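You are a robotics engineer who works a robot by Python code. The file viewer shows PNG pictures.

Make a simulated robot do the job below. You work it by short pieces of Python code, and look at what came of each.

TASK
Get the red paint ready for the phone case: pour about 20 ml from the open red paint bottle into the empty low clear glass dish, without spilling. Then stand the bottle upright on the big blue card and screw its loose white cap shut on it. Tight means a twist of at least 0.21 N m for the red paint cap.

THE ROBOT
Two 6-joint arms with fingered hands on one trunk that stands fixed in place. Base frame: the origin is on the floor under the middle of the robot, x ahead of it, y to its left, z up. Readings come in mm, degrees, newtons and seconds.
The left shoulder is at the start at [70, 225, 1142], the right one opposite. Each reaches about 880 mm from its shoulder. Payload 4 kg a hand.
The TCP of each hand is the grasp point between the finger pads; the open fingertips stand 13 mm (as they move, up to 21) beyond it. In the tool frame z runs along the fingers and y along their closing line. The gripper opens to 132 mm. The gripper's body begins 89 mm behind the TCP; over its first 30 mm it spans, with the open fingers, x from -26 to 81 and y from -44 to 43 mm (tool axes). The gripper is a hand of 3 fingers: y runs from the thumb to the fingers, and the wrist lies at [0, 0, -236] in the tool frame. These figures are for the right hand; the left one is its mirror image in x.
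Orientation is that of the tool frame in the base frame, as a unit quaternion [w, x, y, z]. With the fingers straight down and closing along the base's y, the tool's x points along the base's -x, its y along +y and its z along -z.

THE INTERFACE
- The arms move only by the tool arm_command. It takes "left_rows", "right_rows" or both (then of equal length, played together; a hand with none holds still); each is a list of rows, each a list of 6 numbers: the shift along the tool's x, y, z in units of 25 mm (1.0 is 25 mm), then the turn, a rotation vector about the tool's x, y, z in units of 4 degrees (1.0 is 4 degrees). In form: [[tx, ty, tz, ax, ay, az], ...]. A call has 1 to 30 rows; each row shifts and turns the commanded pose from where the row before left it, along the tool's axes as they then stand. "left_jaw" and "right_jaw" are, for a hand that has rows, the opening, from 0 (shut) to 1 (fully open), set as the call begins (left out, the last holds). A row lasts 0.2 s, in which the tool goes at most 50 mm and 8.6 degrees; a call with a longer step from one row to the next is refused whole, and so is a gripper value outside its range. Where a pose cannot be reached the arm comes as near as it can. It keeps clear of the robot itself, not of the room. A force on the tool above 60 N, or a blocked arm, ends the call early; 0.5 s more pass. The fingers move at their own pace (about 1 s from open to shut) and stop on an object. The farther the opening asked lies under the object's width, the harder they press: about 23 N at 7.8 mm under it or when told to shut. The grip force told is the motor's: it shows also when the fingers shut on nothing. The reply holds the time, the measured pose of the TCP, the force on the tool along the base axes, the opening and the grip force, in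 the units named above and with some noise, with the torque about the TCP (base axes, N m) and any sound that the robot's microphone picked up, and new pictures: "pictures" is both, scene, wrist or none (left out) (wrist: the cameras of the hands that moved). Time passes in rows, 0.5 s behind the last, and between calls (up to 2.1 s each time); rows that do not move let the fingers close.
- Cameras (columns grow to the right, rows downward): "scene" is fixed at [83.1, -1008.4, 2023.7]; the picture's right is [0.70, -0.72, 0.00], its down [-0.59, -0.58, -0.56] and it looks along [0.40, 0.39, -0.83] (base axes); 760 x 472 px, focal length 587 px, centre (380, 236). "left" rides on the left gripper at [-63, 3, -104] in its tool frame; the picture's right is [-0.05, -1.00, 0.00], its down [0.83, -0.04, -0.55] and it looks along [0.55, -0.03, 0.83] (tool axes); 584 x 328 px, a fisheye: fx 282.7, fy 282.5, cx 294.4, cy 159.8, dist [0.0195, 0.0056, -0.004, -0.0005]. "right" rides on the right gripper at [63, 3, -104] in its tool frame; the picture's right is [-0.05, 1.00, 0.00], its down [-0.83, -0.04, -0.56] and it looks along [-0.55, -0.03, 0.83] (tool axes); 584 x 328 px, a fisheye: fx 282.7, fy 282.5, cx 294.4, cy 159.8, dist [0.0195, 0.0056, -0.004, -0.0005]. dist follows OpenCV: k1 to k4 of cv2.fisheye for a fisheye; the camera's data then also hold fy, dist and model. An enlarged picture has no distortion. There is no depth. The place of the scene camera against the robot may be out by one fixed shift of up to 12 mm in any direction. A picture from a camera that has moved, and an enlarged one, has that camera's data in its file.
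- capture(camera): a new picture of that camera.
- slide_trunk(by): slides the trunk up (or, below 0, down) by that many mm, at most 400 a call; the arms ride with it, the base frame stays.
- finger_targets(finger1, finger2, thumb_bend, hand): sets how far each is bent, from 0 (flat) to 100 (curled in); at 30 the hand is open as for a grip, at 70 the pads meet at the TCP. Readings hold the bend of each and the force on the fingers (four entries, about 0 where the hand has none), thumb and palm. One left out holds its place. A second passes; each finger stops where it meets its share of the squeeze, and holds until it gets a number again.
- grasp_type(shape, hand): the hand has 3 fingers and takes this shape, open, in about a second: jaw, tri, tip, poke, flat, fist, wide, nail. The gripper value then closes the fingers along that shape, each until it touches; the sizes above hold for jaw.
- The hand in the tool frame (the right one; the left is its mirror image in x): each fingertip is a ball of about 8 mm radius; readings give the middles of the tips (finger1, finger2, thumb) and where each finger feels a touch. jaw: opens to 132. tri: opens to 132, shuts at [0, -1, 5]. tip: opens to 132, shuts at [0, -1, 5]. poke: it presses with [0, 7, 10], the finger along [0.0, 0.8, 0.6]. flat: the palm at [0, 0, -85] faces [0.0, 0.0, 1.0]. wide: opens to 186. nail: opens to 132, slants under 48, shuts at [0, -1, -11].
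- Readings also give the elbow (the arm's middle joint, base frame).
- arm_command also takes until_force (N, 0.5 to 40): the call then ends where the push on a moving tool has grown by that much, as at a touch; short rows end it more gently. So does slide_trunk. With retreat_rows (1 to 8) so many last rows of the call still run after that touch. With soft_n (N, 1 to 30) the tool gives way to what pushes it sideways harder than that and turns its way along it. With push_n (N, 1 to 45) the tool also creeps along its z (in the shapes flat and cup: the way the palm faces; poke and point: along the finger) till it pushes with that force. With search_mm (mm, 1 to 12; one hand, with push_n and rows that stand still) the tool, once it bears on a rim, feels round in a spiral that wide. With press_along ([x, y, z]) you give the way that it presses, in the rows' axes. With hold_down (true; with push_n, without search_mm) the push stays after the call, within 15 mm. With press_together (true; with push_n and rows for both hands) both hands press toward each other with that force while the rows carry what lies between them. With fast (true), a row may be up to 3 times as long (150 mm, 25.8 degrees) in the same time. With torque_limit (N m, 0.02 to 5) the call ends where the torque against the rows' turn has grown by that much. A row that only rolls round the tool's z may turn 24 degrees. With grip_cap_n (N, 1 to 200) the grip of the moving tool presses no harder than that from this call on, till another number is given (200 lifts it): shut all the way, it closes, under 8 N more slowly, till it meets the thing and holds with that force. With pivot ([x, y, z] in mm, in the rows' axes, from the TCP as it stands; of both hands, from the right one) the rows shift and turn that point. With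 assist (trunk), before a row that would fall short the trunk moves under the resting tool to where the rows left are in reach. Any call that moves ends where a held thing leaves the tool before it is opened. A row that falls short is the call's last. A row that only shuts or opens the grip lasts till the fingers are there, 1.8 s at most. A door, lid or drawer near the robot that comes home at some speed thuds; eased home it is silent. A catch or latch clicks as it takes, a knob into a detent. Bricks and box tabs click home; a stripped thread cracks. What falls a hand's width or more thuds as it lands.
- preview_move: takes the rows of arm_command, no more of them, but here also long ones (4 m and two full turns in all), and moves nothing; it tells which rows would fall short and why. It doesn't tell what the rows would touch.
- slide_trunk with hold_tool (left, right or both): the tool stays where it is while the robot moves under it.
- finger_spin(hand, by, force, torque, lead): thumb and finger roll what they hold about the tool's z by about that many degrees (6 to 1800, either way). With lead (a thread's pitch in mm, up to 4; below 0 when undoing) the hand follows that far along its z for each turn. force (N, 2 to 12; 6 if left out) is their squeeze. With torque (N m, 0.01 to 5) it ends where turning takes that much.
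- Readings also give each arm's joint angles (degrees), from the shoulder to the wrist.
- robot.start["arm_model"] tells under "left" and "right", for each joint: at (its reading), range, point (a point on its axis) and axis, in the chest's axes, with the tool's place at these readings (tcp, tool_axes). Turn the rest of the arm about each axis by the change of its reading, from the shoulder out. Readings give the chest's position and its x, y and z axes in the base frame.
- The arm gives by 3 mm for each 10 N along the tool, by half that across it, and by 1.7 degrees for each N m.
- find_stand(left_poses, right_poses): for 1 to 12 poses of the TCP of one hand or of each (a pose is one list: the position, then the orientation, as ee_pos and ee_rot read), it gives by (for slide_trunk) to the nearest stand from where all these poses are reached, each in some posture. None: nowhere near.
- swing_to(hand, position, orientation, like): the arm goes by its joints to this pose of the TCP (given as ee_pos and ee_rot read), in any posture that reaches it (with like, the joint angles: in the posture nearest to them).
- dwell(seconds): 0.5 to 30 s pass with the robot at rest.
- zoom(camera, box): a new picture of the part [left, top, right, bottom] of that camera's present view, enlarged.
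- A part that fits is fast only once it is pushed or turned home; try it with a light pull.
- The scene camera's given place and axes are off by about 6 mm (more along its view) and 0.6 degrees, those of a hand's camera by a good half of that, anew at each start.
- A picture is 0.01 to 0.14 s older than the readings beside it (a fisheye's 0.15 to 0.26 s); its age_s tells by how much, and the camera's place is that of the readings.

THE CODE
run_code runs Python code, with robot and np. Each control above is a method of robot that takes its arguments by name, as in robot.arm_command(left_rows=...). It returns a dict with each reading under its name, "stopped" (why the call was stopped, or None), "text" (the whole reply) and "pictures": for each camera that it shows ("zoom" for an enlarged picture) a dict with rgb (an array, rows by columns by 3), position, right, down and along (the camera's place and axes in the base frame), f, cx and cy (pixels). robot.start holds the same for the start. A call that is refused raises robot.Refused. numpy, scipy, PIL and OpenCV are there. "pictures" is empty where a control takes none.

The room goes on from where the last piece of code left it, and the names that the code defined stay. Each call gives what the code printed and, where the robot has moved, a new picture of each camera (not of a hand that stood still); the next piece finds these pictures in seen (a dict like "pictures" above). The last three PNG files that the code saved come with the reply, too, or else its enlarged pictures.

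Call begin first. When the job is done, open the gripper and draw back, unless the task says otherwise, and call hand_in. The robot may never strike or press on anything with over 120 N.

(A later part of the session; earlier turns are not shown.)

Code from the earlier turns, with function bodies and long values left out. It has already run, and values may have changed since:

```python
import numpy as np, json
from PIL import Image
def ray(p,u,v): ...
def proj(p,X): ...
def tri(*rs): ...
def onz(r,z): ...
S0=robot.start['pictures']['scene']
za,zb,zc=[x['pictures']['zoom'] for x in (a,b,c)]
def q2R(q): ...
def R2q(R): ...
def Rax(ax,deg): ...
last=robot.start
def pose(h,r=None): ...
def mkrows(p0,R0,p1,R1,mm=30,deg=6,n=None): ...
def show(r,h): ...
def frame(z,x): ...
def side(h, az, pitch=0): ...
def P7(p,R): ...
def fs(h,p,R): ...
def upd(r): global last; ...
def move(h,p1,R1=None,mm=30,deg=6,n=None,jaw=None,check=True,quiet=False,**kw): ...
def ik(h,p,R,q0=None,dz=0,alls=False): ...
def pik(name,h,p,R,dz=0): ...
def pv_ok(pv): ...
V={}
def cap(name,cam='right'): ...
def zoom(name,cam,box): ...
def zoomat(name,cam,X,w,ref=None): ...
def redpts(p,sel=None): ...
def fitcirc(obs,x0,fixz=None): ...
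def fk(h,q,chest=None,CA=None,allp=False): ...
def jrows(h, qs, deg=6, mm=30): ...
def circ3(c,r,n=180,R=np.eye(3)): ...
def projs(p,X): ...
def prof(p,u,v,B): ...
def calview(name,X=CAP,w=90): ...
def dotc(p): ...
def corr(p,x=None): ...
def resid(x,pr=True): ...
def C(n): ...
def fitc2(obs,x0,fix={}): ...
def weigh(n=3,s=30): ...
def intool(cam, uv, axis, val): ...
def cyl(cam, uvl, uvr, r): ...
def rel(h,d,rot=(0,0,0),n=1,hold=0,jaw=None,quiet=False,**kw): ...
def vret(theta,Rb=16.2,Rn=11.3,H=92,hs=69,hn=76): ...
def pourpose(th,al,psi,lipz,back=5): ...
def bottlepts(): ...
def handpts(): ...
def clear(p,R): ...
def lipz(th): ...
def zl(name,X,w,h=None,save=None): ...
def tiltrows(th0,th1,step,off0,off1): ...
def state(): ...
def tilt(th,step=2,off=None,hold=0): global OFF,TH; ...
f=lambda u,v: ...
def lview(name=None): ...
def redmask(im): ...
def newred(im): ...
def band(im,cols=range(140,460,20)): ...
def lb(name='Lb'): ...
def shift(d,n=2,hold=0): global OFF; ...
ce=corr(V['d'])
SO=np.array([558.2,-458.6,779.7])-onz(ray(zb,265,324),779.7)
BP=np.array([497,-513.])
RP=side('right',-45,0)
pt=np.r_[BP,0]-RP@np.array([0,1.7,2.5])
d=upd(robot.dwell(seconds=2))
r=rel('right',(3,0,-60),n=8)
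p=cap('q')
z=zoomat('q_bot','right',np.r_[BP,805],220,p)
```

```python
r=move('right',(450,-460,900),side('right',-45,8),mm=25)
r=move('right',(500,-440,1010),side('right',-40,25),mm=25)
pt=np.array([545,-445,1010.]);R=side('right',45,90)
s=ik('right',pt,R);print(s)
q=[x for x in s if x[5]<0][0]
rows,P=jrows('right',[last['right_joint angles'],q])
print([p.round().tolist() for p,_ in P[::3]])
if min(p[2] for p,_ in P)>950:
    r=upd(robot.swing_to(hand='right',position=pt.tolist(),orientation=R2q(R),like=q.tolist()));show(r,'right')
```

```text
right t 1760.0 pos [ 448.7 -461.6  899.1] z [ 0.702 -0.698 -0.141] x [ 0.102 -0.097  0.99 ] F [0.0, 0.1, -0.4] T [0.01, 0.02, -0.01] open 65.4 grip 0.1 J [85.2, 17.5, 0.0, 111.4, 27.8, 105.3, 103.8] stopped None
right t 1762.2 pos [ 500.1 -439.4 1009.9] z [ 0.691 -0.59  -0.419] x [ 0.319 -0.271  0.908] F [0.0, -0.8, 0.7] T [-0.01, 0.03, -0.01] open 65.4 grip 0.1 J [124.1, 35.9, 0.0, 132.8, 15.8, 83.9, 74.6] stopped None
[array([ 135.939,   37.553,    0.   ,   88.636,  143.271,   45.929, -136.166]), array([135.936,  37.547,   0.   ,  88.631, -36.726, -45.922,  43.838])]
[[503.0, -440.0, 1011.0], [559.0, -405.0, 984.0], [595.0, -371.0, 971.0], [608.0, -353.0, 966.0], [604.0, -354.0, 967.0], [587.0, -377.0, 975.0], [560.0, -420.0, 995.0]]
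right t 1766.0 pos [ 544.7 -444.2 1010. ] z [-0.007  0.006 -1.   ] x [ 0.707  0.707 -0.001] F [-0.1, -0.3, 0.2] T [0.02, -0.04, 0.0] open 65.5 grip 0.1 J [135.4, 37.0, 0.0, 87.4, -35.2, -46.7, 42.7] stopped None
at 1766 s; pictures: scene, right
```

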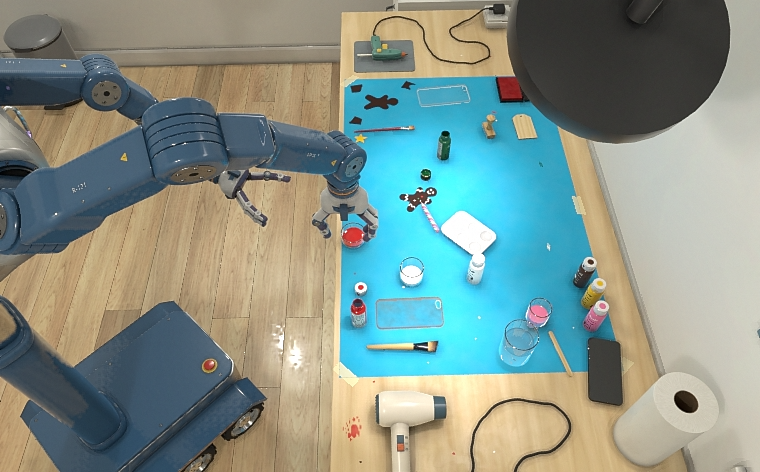

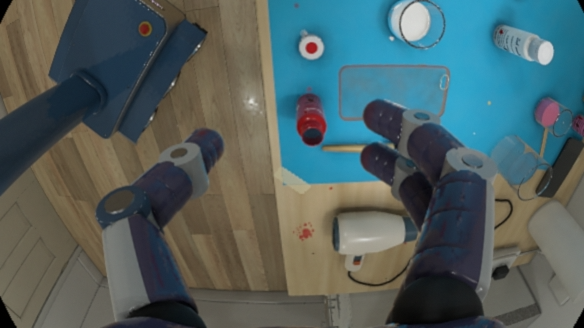

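```python
RL=side('left',-88,20)@Rax([0,0,1],180)
r=move('left',(520,-160,850),RL,mm=20,deg=4)
RC0=side('right',45,90)
CAP=np.array([558.2,-458.6,779.5])
r=move('right',np.r_[CAP[:2],900],RC0,mm=25,jaw=0.4)
r=move('right',np.r_[CAP[:2],825],RC0,mm=12)
p=cap('r1'); z=zoomat('r1_cap','right',CAP,110,p); Image.fromarray(z['rgb']).save('r.png')
e=dotc(z); print(e, onz(ray(corr(z),*e[0]),779.5))
z=zl('L7',np.r_[(CAP[:2]+BP)/2,810],90,save='l.png')
```

```text
left t 1768.4 pos [ 519.1 -158.8  850.2] z [ 0.029 -0.939 -0.343] x [ 0.017 -0.343  0.939] F [-0.3, -0.7, 0.4] T [-0.02, 0.04, -0.02] open 132.2 grip 0.0 J [83.9, -19.5, 0.0, 64.4, -76.9, 62.1, -70.7] stopped None
right t 1769.9 pos [ 559.9 -460.5  898.4] z [ 0.006  0.    -1.   ] x [0.707 0.707 0.005] F [0.7, 1.1, -1.4] T [0.03, 0.01, 0.01] open 51.7 grip 0.1 J [115.3, 33.1, 0.0, 75.9, -22.0, -36.4, 32.3] stopped None
right t 1771.8 pos [ 556.5 -458.5  826.3] z [ 0.002 -0.004 -1.   ] x [ 0.707  0.707 -0.002] F [-0.7, 0.4, 0.7] T [0.0, -0.02, -0.03] open 52.1 grip 0.1 J [102.3, 29.6, 0.0, 67.9, -10.6, -32.2, 24.8] stopped None
((293.0259704589844, 297.3333740234375), (120.6169204711914, 128.2913055419922), 85.86489868164062) [ 560.703 -459.213  779.5  ]
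at 1772 s; pictures: scene, right, left, r.png, l.png
```

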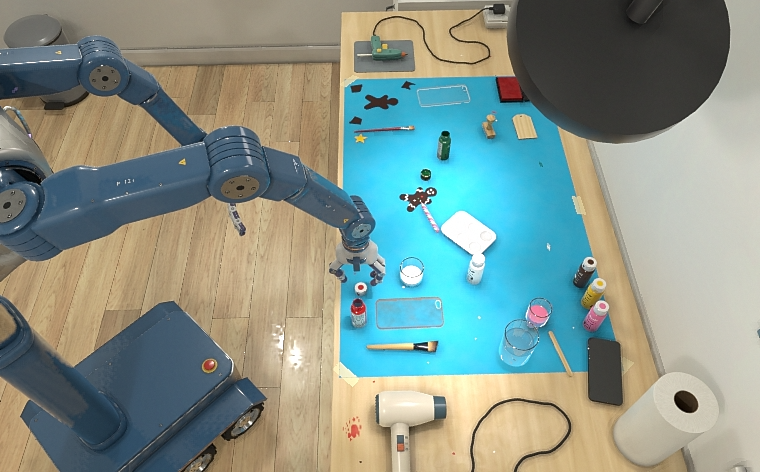

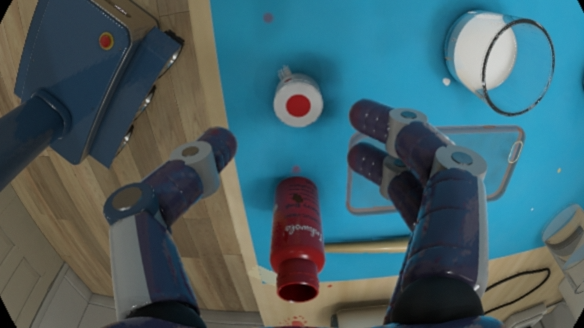

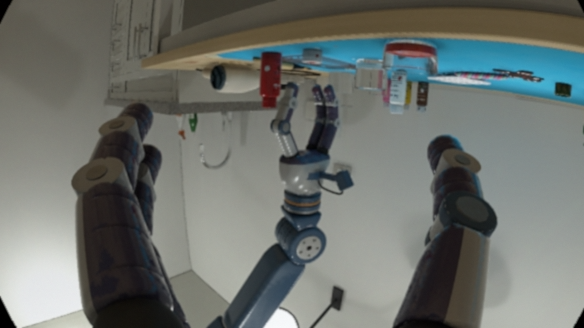

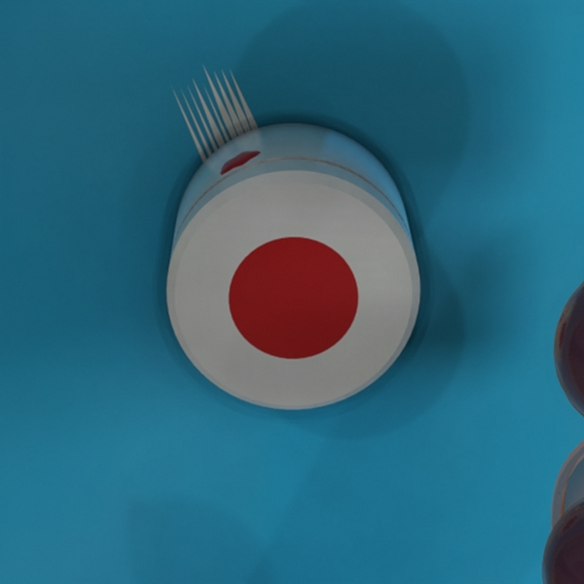

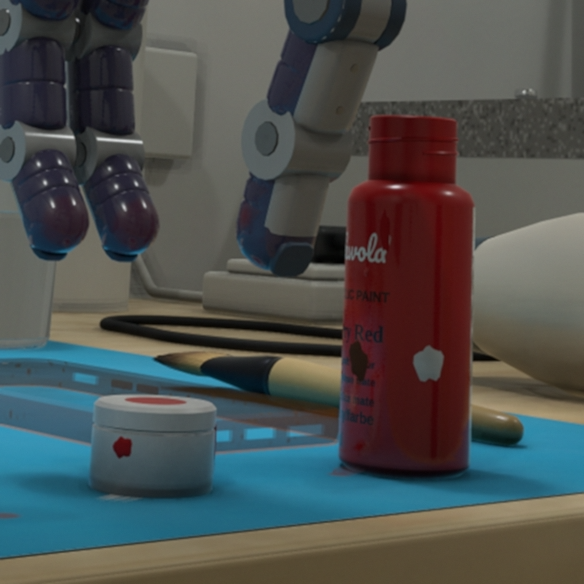

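```python
r=rel('right',(2.5,1.5,36),n=6)
p=cap('r2'); z=zoomat('r2_cap','right',CAP,200,p); Image.fromarray(z['rgb']).save('r.png')
e=dotc(z); print(e, onz(ray(corr(z),*e[0]),779.5), intool(corr(z),e[0],2,pose('right')[0][2]-779.5))
z=zl('L8',np.r_[CAP[:2],790],70,save='l.png')
```

```text
right t 1773.4 pos [ 557.7 -458.3  790. ] z [ 0.002 -0.004 -1.   ] x [ 0.708  0.706 -0.002] F [0.4, -0.3, -0.3] T [-0.01, -0.01, -0.01] open 52.1 grip 0.1 J [95.0, 27.6, 0.0, 61.2, -3.7, -32.3, 20.5] stopped None
((283.8056945800781, 285.6828918457031), (72.18392944335938, 82.2048568725586), 88.8551025390625) [ 560.247 -457.425  779.5  ] [ 2.4  1.1 10.5]
at 1773 s; pictures: scene, right, r.png, l.png
```

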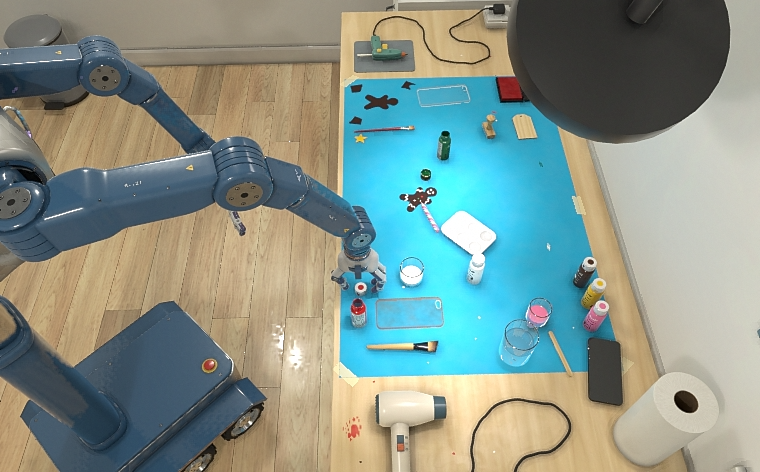

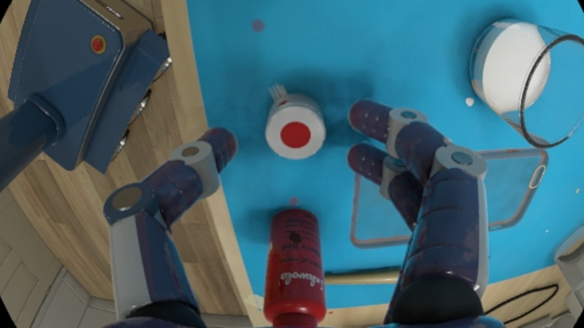

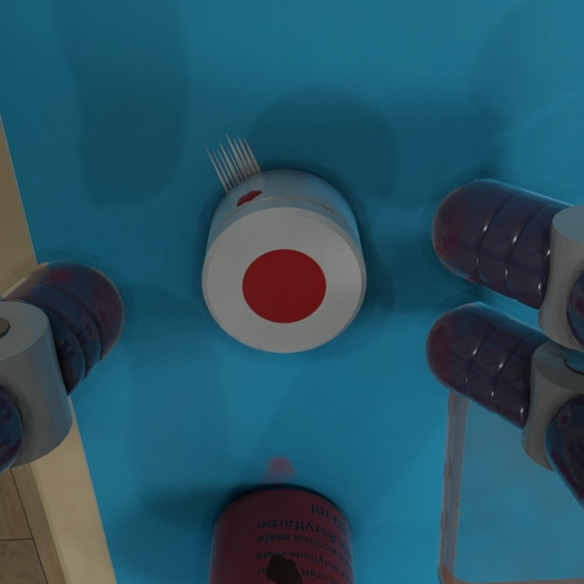

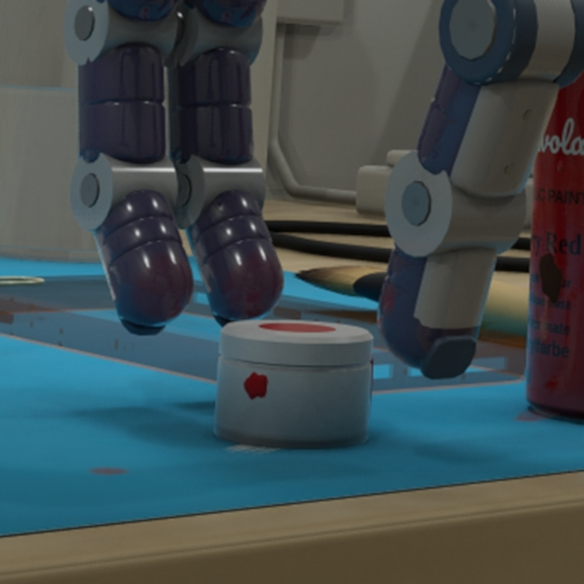

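```python
r=rel('right',(0.5,0,13),n=7,until_force=4)
r=rel('right',(0,0,0),n=3,jaw=0.27)
z=zl('L9',np.r_[CAP[:2],790],70); a_=z['rgb'][::-1,::-1]
r=rel('right',(0,0,0),n=6,jaw=0.0,grip_cap_n=14)
print(r['right_finger forces'],r['right_fingertips'],r.get('right_mean force'),r.get('right_touch'))
z=zl('L10',np.r_[CAP[:2],790],70); Image.fromarray(np.hstack([a_,z['rgb'][::-1,::-1]])).save('l.png')
p=cap('r3'); z=zoom('r3_cap','right',[200,60,390,250]); Image.fromarray(z['rgb']).save('r.png'); print(dotc(z))
```

```text
right t 1775.1 pos [ 559.7 -458.1  776.9] z [ 0.002 -0.004 -1.   ] x [ 0.708  0.706 -0.002] F [0.4, -0.2, 0.3] T [0.03, 0.0, 0.02] open 52.1 grip 0.0 J [92.0, 26.8, 0.0, 58.3, -1.1, -32.4, 19.2] stopped None
right t 1776.6 pos [ 559.5 -458.2  776.9] z [ 0.002 -0.004 -1.   ] x [ 0.708  0.706 -0.002] F [0.7, 0.5, -0.2] T [-0.01, 0.0, 0.01] open 36.1 grip 0.1 J [92.1, 26.8, 0.0, 58.4, -1.1, -32.4, 19.2] stopped None
right t 1779.1 pos [ 559.5 -458.1  776.9] z [ 0.002 -0.004 -1.   ] x [ 0.708  0.706 -0.002] F [-0.1, -0.2, -0.1] T [-0.02, 0.01, 0.0] open 20.7 grip 13.6 J [92.1, 26.8, 0.0, 58.4, -1.1, -32.4, 19.2] stopped None
[5.5, 5.5, 0.0, 0.0, 10.9, 0.0] [[12.3, 16.6, 5.2], [-11.6, 17.9, 5.3], [0.6, -19.3, 4.0]] [0.0, 0.06, 0.33] [[8.0, 11.4, 4.5], [-8.1, 14.1, 5.2], [0.0, -11.8, 3.9]]
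((296.498046875, 285.6310729980469), (78.75685119628906, 93.44642639160156), 87.5307846069336)
at 1779 s; pictures: scene, right, l.png, r.png
```

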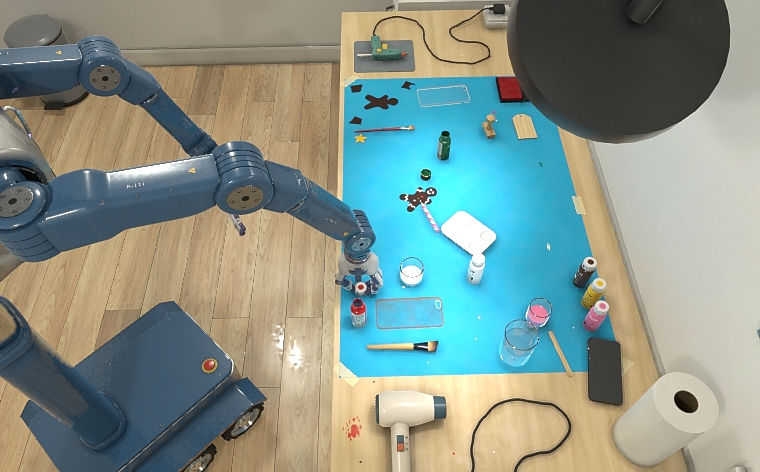

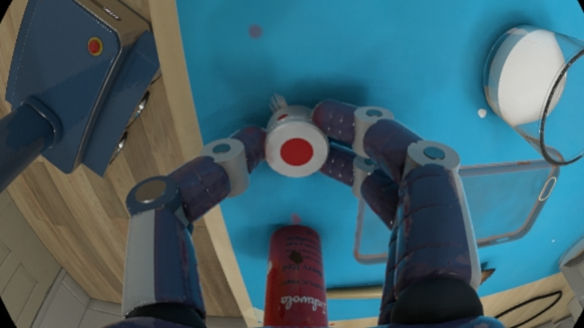

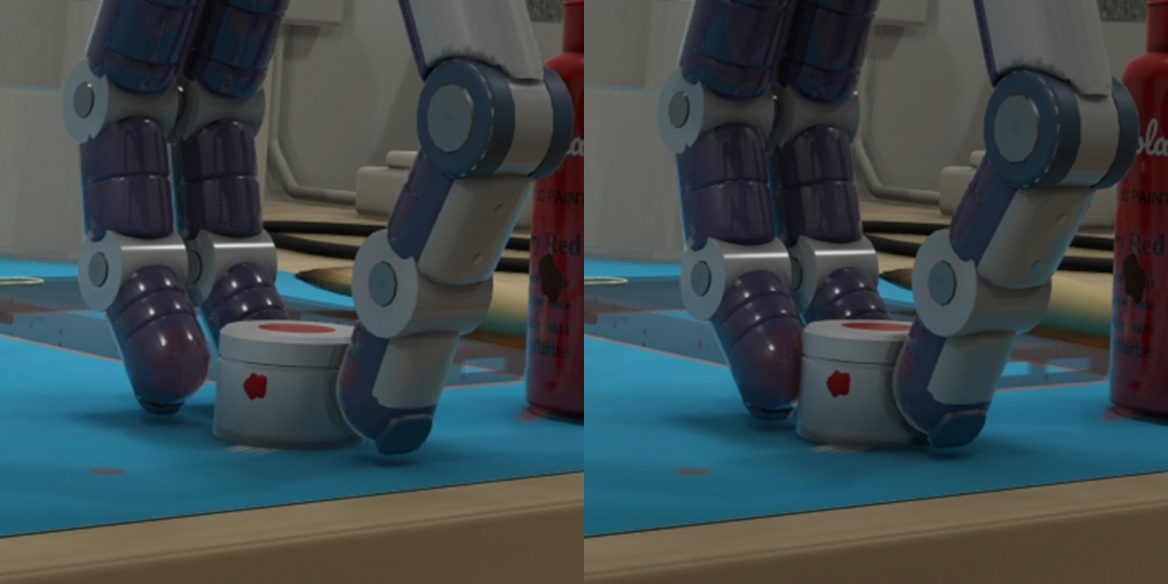

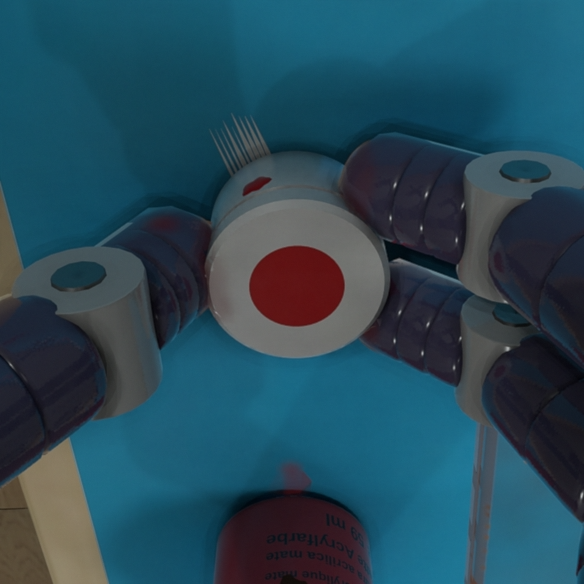

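```python
r=rel('right',(0,0,0),n=4,jaw=0.0,grip_cap_n=200)
print(r['right_finger forces'],r['right_fingertips'],r.get('right_mean force'),r.get('right_touch'))
r=rel('right',(0,0,-16),n=4)
r=rel('right',(0,0,-114),n=8)
z=zoom('r4_cap','right',[200,60,390,250]); print(dotc(z))
BOT=np.array([498.3,-515.5,853.4])
pt=np.r_[BOT[:2],905]-RC0@np.array([0,1.2,0])*[1,1,0]
r=move('right',pt,RC0,mm=15)
p=cap('r5'); z=zoom('r5_cap','right',[200,30,390,220]); Image.fromarray(z['rgb']).save('r.png')
```

```text
right t 1780.1 pos [ 559.5 -458.1  776.9] z [ 0.002 -0.004 -1.   ] x [ 0.708  0.706 -0.002] F [-0.3, 0.6, -0.7] T [0.03, -0.03, 0.04] open 21.6 grip 22.9 J [92.1, 26.8, 0.0, 58.4, -1.1, -32.4, 19.2] stopped None
[10.6, 11.1, 0.0, 0.1, 20.9, 0.0] [[12.3, 16.6, 5.2], [-11.6, 17.9, 5.3], [-0.6, -18.4, 3.6]] [-0.07, 0.21, -0.1] [[7.7, 12.6, 5.1], [-8.2, 14.0, 4.9], [0.2, -12.1, 3.3]]
right t 1781.3 pos [ 559.4 -458.7  792.6] z [ 0.003 -0.003 -1.   ] x [0.708 0.706 0.   ] F [0.1, 0.8, -0.6] T [0.02, 0.02, -0.01] open 21.6 grip 23.1 J [95.5, 27.6, 0.0, 61.4, -4.0, -32.3, 20.8] stopped None
right t 1783.4 pos [ 560.3 -455.3  907.8] z [-0.001 -0.003 -1.   ] x [ 0.708  0.706 -0.003] F [-0.2, -0.7, -0.4] T [-0.01, 0.0, 0.0] open 21.2 grip 23.3 J [116.6, 32.9, 0.0, 76.7, -23.0, -37.3, 33.4] stopped None
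((291.864990234375, 406.74993896484375), (113.8323745727539, 130.81385803222656), 166.32904052734375)
right t 1785.2 pos [ 497.8 -515.   904.8] z [-0.003 -0.003 -1.   ] x [ 0.705  0.709 -0.004] F [0.8, 0.0, 0.0] T [-0.02, -0.02, 0.03] open 21.2 grip 23.3 J [123.5, 48.0, 0.0, 83.3, -41.4, -37.3, 36.8] stopped None
at 1785 s; pictures: scene, right, r.png
```

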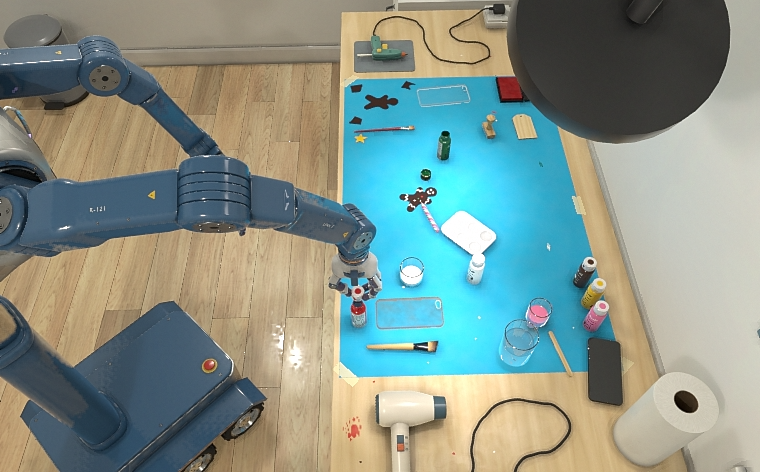

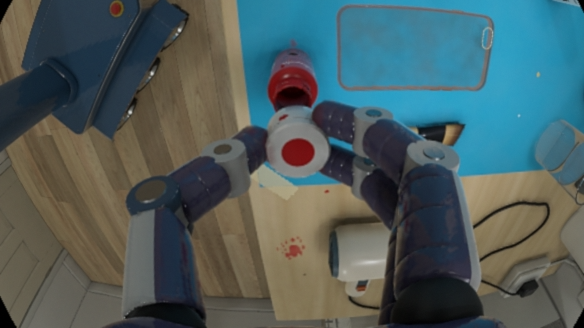

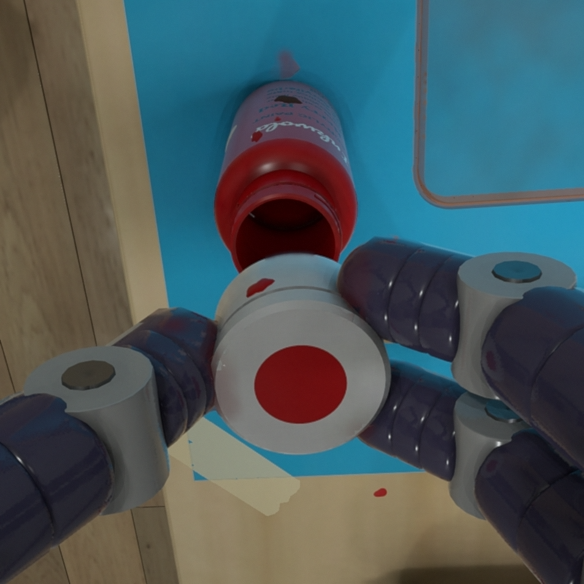

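```python
r=move('left',(520,-160,885),RL,mm=15,deg=4)
PIV=[0,1.5,0]
ims=[]
def lneck(name,w=64,z0=868):
    z=zl(name,np.r_[BOT[:2],z0],w); return z['rgb'][::-1,::-1].copy()
ims.append(lneck('N0'))
for i,a_ in enumerate((-95,-95)):
    r=rel('right',(0,0,0),rot=(0,0,a_),n=12,pivot=PIV)
    ims.append(lneck('N%d'%(i+1)))
Image.fromarray(np.hstack(ims)).save('l.png')
z=zoom('r6_cap','right',[200,30,390,220]); Image.fromarray(z['rgb']).save('r.png')
z=zoom('s6','scene',[325,270,395,335]); Image.fromarray(z['rgb']).save('s.png')
```

```text
left t 1786.2 pos [ 520.8 -161.3  885.3] z [ 0.032 -0.937 -0.347] x [ 0.012 -0.346  0.938] F [-0.3, -0.5, -1.0] T [0.01, 0.0, -0.01] open 132.2 grip 0.0 J [91.1, -21.5, 0.0, 72.0, -73.8, 63.6, -71.7] stopped None
right t 1789.1 pos [ 497.6 -519.   902.8] z [-0.004  0.001 -1.   ] x [-0.767  0.641  0.004] F [0.8, -0.7, 0.1] T [0.03, -0.04, -0.01] open 21.1 grip 23.1 J [123.1, 48.1, 0.0, 82.4, -40.5, -37.6, -59.4] stopped None
right t 1791.8 pos [ 500.7 -518.1  904.2] z [-0.005  0.002 -1.   ] x [-0.57  -0.822  0.002] F [0.7, 0.2, 0.1] T [0.03, -0.01, -0.01] open 21.1 grip 22.6 J [122.5, 47.5, 0.0, 81.6, -39.1, -37.9, -155.4] stopped None
at 1792 s; pictures: scene, right, left, l.png, r.png, s.png
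```

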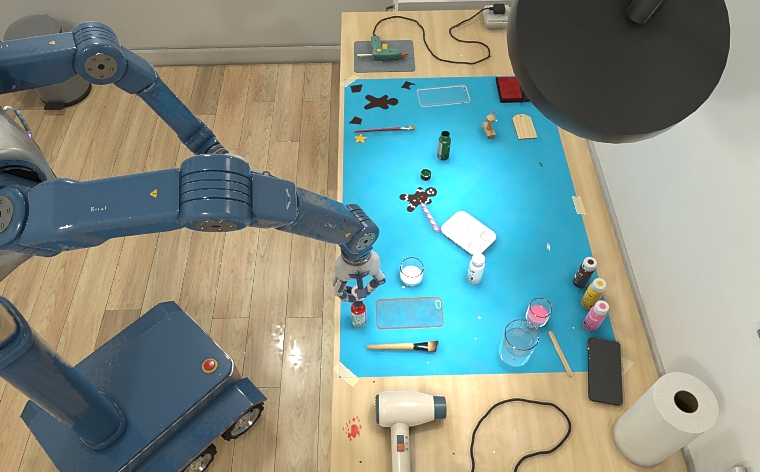

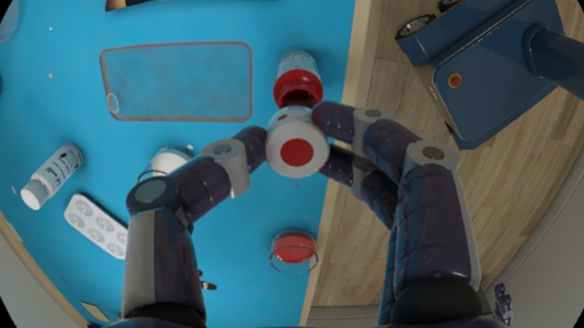

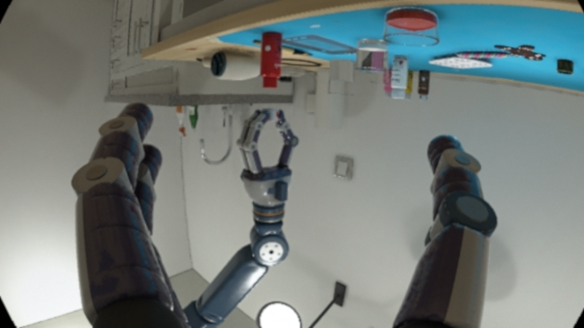

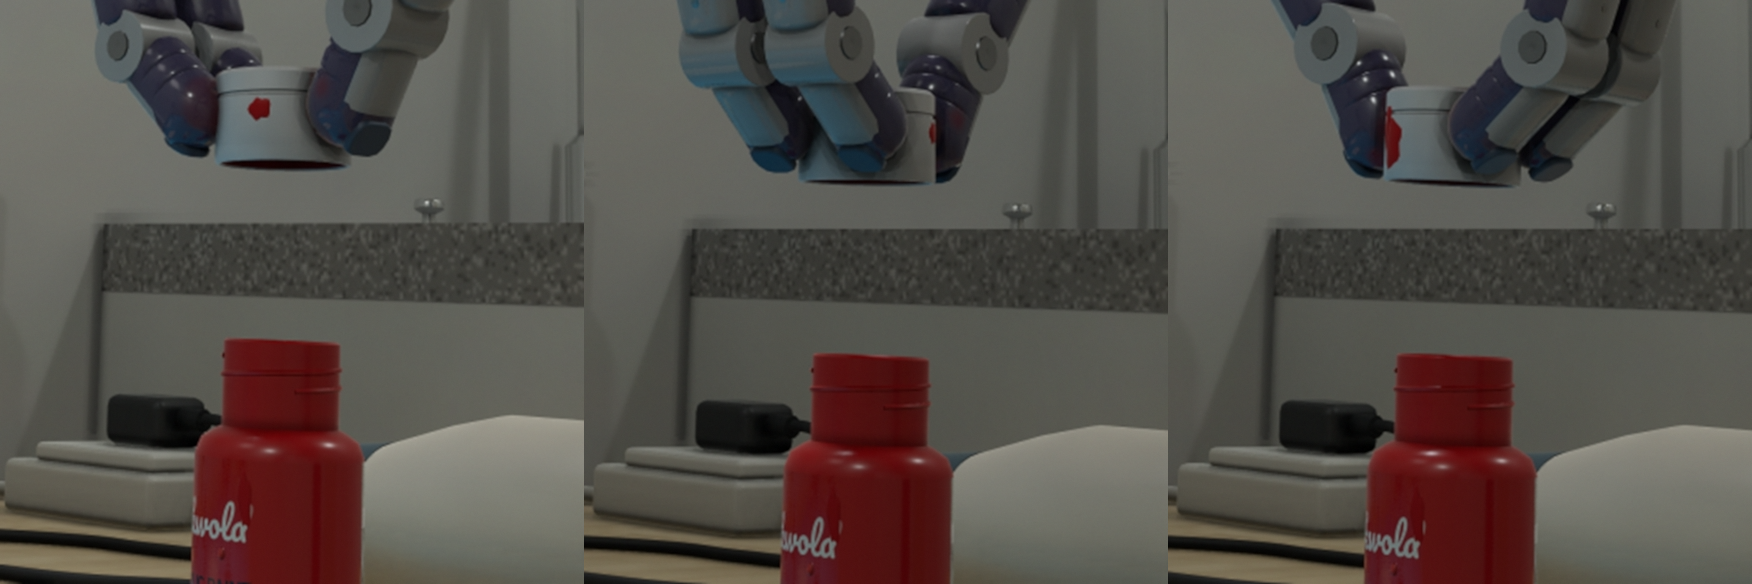

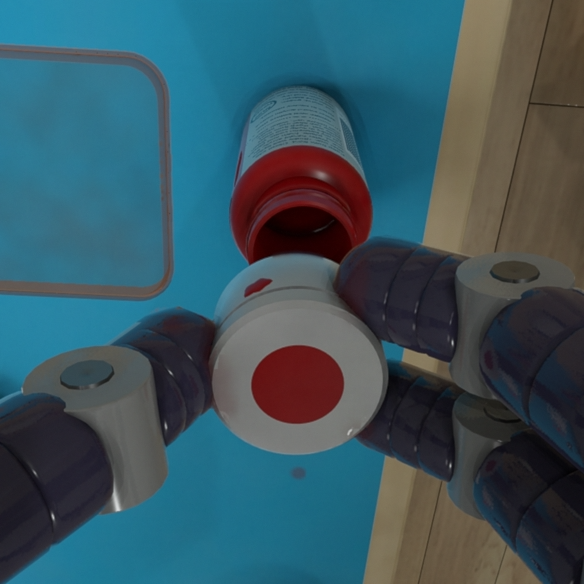

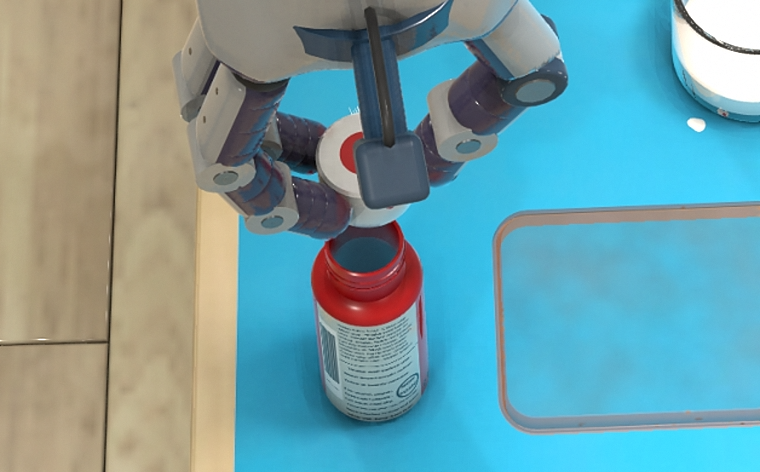

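```python
r=rel('right',(0,0,0),rot=(0,0,55),n=8,pivot=PIV)
r=rel('right',(0,0,27),n=9)
im=lneck('N3',50,850); Image.fromarray(im).resize((1168,1168),Image.LANCZOS).save('l.png')
z=zoom('r7_cap','right',[235,55,365,185]); Image.fromarray(z['rgb']).resize((1168,1168),Image.LANCZOS).save('r.png')
z=zoom('s7','scene',[330,275,390,332]); Image.fromarray(z['rgb']).save('s.png')
```

```text
right t 1793.9 pos [ 498.6 -517.8  904.1] z [ 0.    -0.002 -1.   ] x [-1.    -0.002  0.   ] F [0.2, 0.6, 0.1] T [-0.02, 0.02, 0.0] open 21.1 grip 23.3 J [123.2, 48.0, 0.0, 82.5, -40.7, -37.5, -99.2] stopped None
right t 1795.9 pos [ 499.4 -520.4  878.4] z [-0.002 -0.002 -1.   ] x [-1.    -0.006  0.002] F [0.2, -0.7, -1.0] T [0.02, -0.01, 0.0] open 21.1 grip 23.2 J [117.4, 45.9, 0.0, 79.6, -34.6, -34.4, -103.4] stopped None
at 1796 s; pictures: scene, right, l.png, r.png, s.png
```

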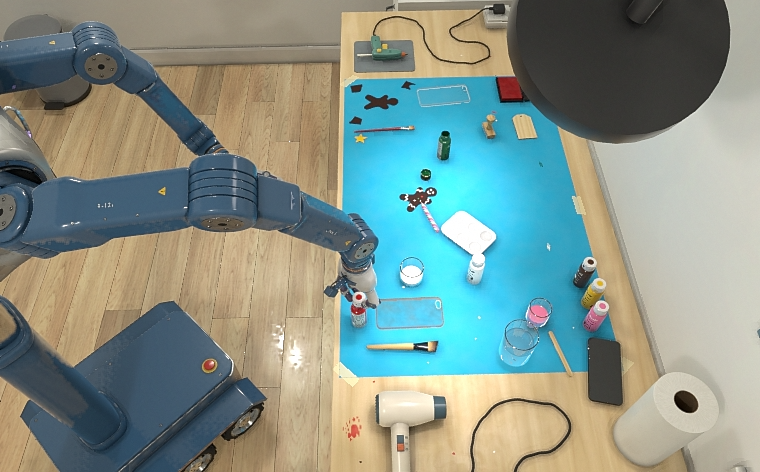

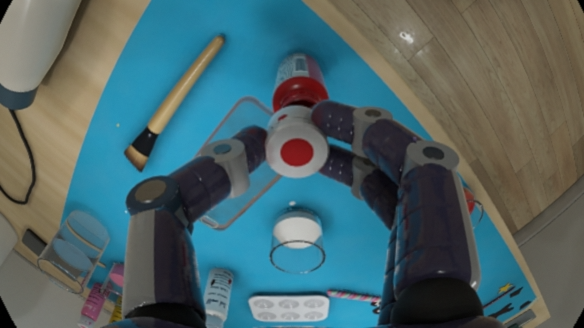

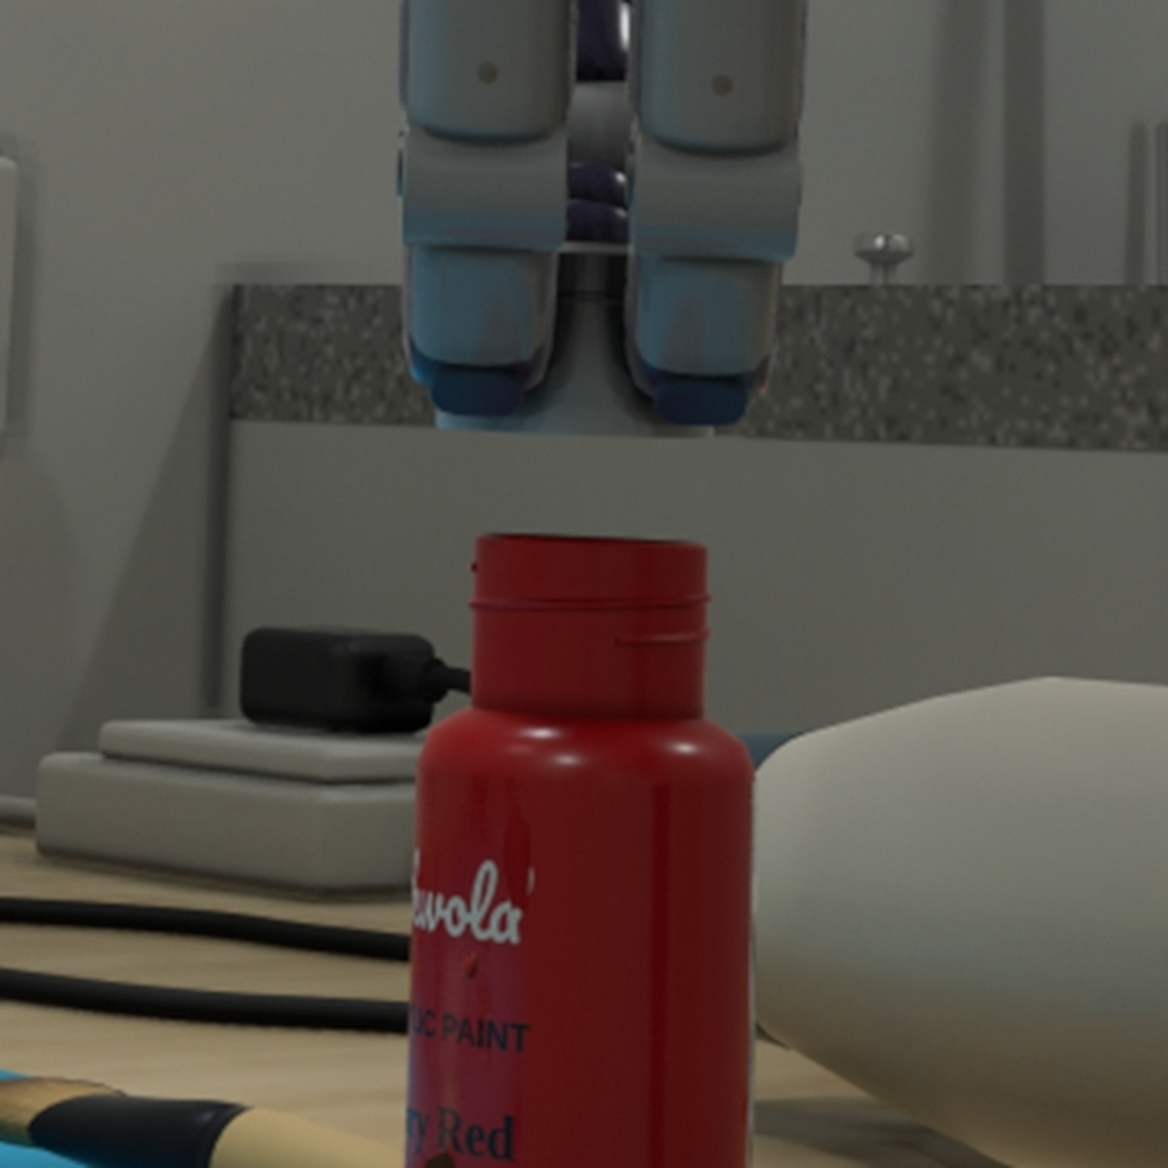

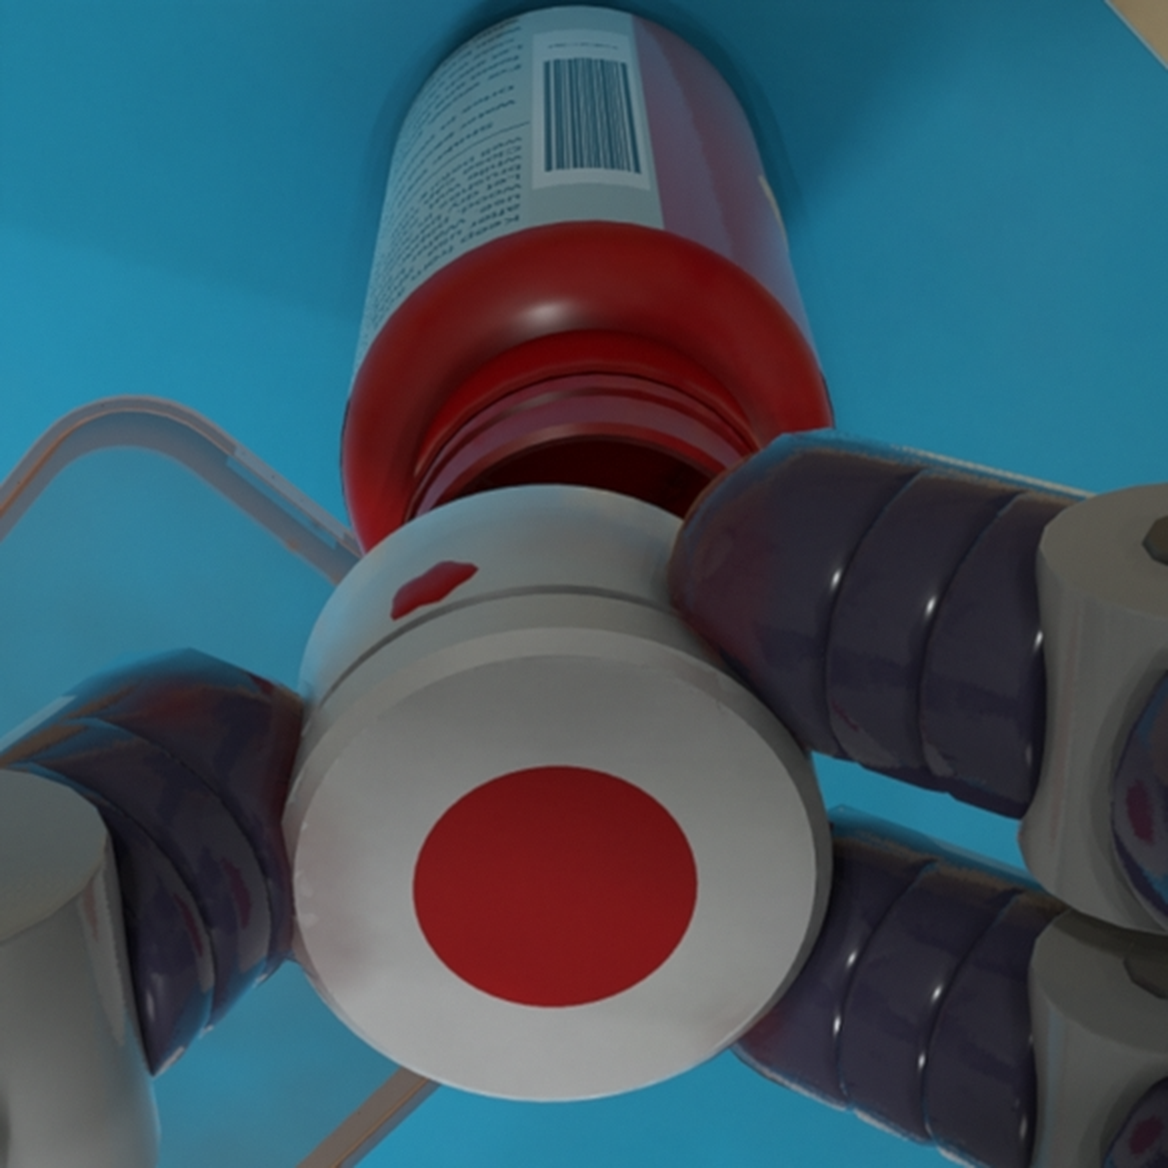

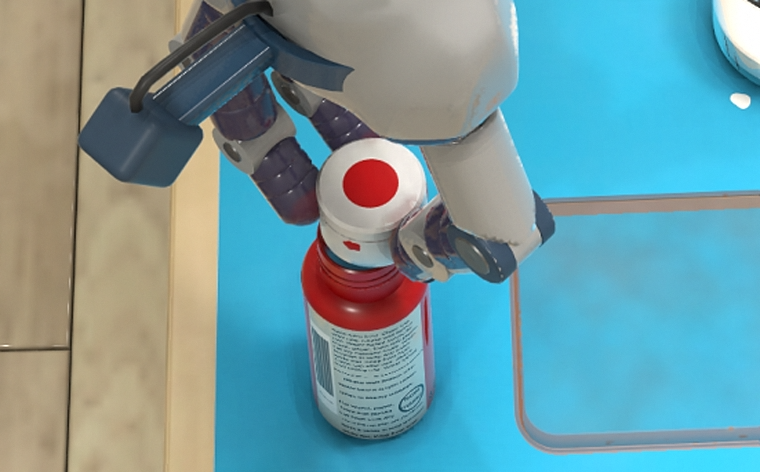

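```python
c7=C('r7_cap'); p,R=pose('right')
def toolcam(cam):
    p,R=pose('right'); q=dict(cam); q['position']=R.T@(cam['position']-p)
    for k in('right','down','along'): q[k]=R.T@cam[k]
    return q
tc=toolcam(c7); h=lambda L:[(u/2-.25,v/2-.25) for u,v in L]
print('cap top',fitc2([(tc,h([(283,865),(832,875),(556,1101),(556,628),(360,1033),(760,1020)]))],[0,1,-3,14.6],{3:14.6}))
for zz in (15,17): print('cap bot',fitc2([(tc,h([(556,485),(400,530),(670,512),(330,595),(303,660)]))],[0,1,zz,14.6],{2:zz}))
print('mouth',fitc2([(tc,h([(590,422),(470,462),(700,455),(430,510)]))],[0,1,28,12.4],{2:28}))
print('label top',fitc2([(tc,h([(595,221),(450,263),(730,260),(375,340),(805,345),(342,450)]))],[0,1,57,17.5],{2:57}))
print('base',fitc2([(tc,h([(580,6),(480,32),(680,35),(410,110),(750,115)]))],[0,1,120,17.5],{2:120}))
```

```text
cap top (array([-0.36,  3.8 ,  0.68, 14.6 ]), array([-0.1, -0. ,  0.1,  0.1,  0.1, -0.1]))
cap bot (array([ 1.43,  3.6 , 15.  , 14.52]), array([ 0. , -0.1,  0. ,  0.1, -0. ]))
cap bot (array([ 0.36,  3.59, 17.  , 14.76]), array([ 0. , -0.1,  0. ,  0.1, -0. ]))
mouth (array([ 3.33,  6.29, 28.  , 11.14]), array([-0. ,  0.1,  0. , -0. ]))
label top (array([-0.08,  6.95, 57.  , 17.76]), array([-0. , -0. ,  0.1, -0. , -0.1,  0. ]))
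base (array([  0.52,   7.74, 120.  ,  17.88]), array([-0.1,  0.1, -0. , -0.1,  0. ]))
at 1796 s; pictures: none, as the robot has not moved
```

```python
r=rel('right',(2.0,2.8,0),n=3)
r=rel('right',(0,0,7.5),n=5,hold=2)
im=lneck('N4',50,850); Image.fromarray(im).resize((1168,1168),Image.LANCZOS).save('l.png')
z=zoom('r8_cap','right',[235,55,365,185]); Image.fromarray(z['rgb']).resize((1168,1168),Image.LANCZOS).save('r.png')
z=zoom('s8','scene',[330,275,390,332]); Image.fromarray(z['rgb']).save('s.png')
```

```text
right t 1796.8 pos [ 496.  -517.4  875.4] z [-0.002 -0.002 -1.   ] x [-1.    -0.006  0.002] F [-0.2, -0.5, -0.1] T [0.0, -0.02, -0.01] open 21.1 grip 22.9 J [118.0, 46.3, 0.0, 80.8, -36.1, -33.9, -102.1] stopped None
right t 1798.3 pos [ 496.1 -516.6  868.8] z [-0.002 -0.002 -1.   ] x [-1.    -0.006  0.002] F [0.5, 0.5, 0.6] T [-0.01, 0.06, 0.02] open 21.1 grip 22.8 J [116.3, 45.5, 0.0, 79.9, -34.1, -33.1, -103.4] stopped None
at 1798 s; pictures: scene, right, l.png, r.png, s.png
```

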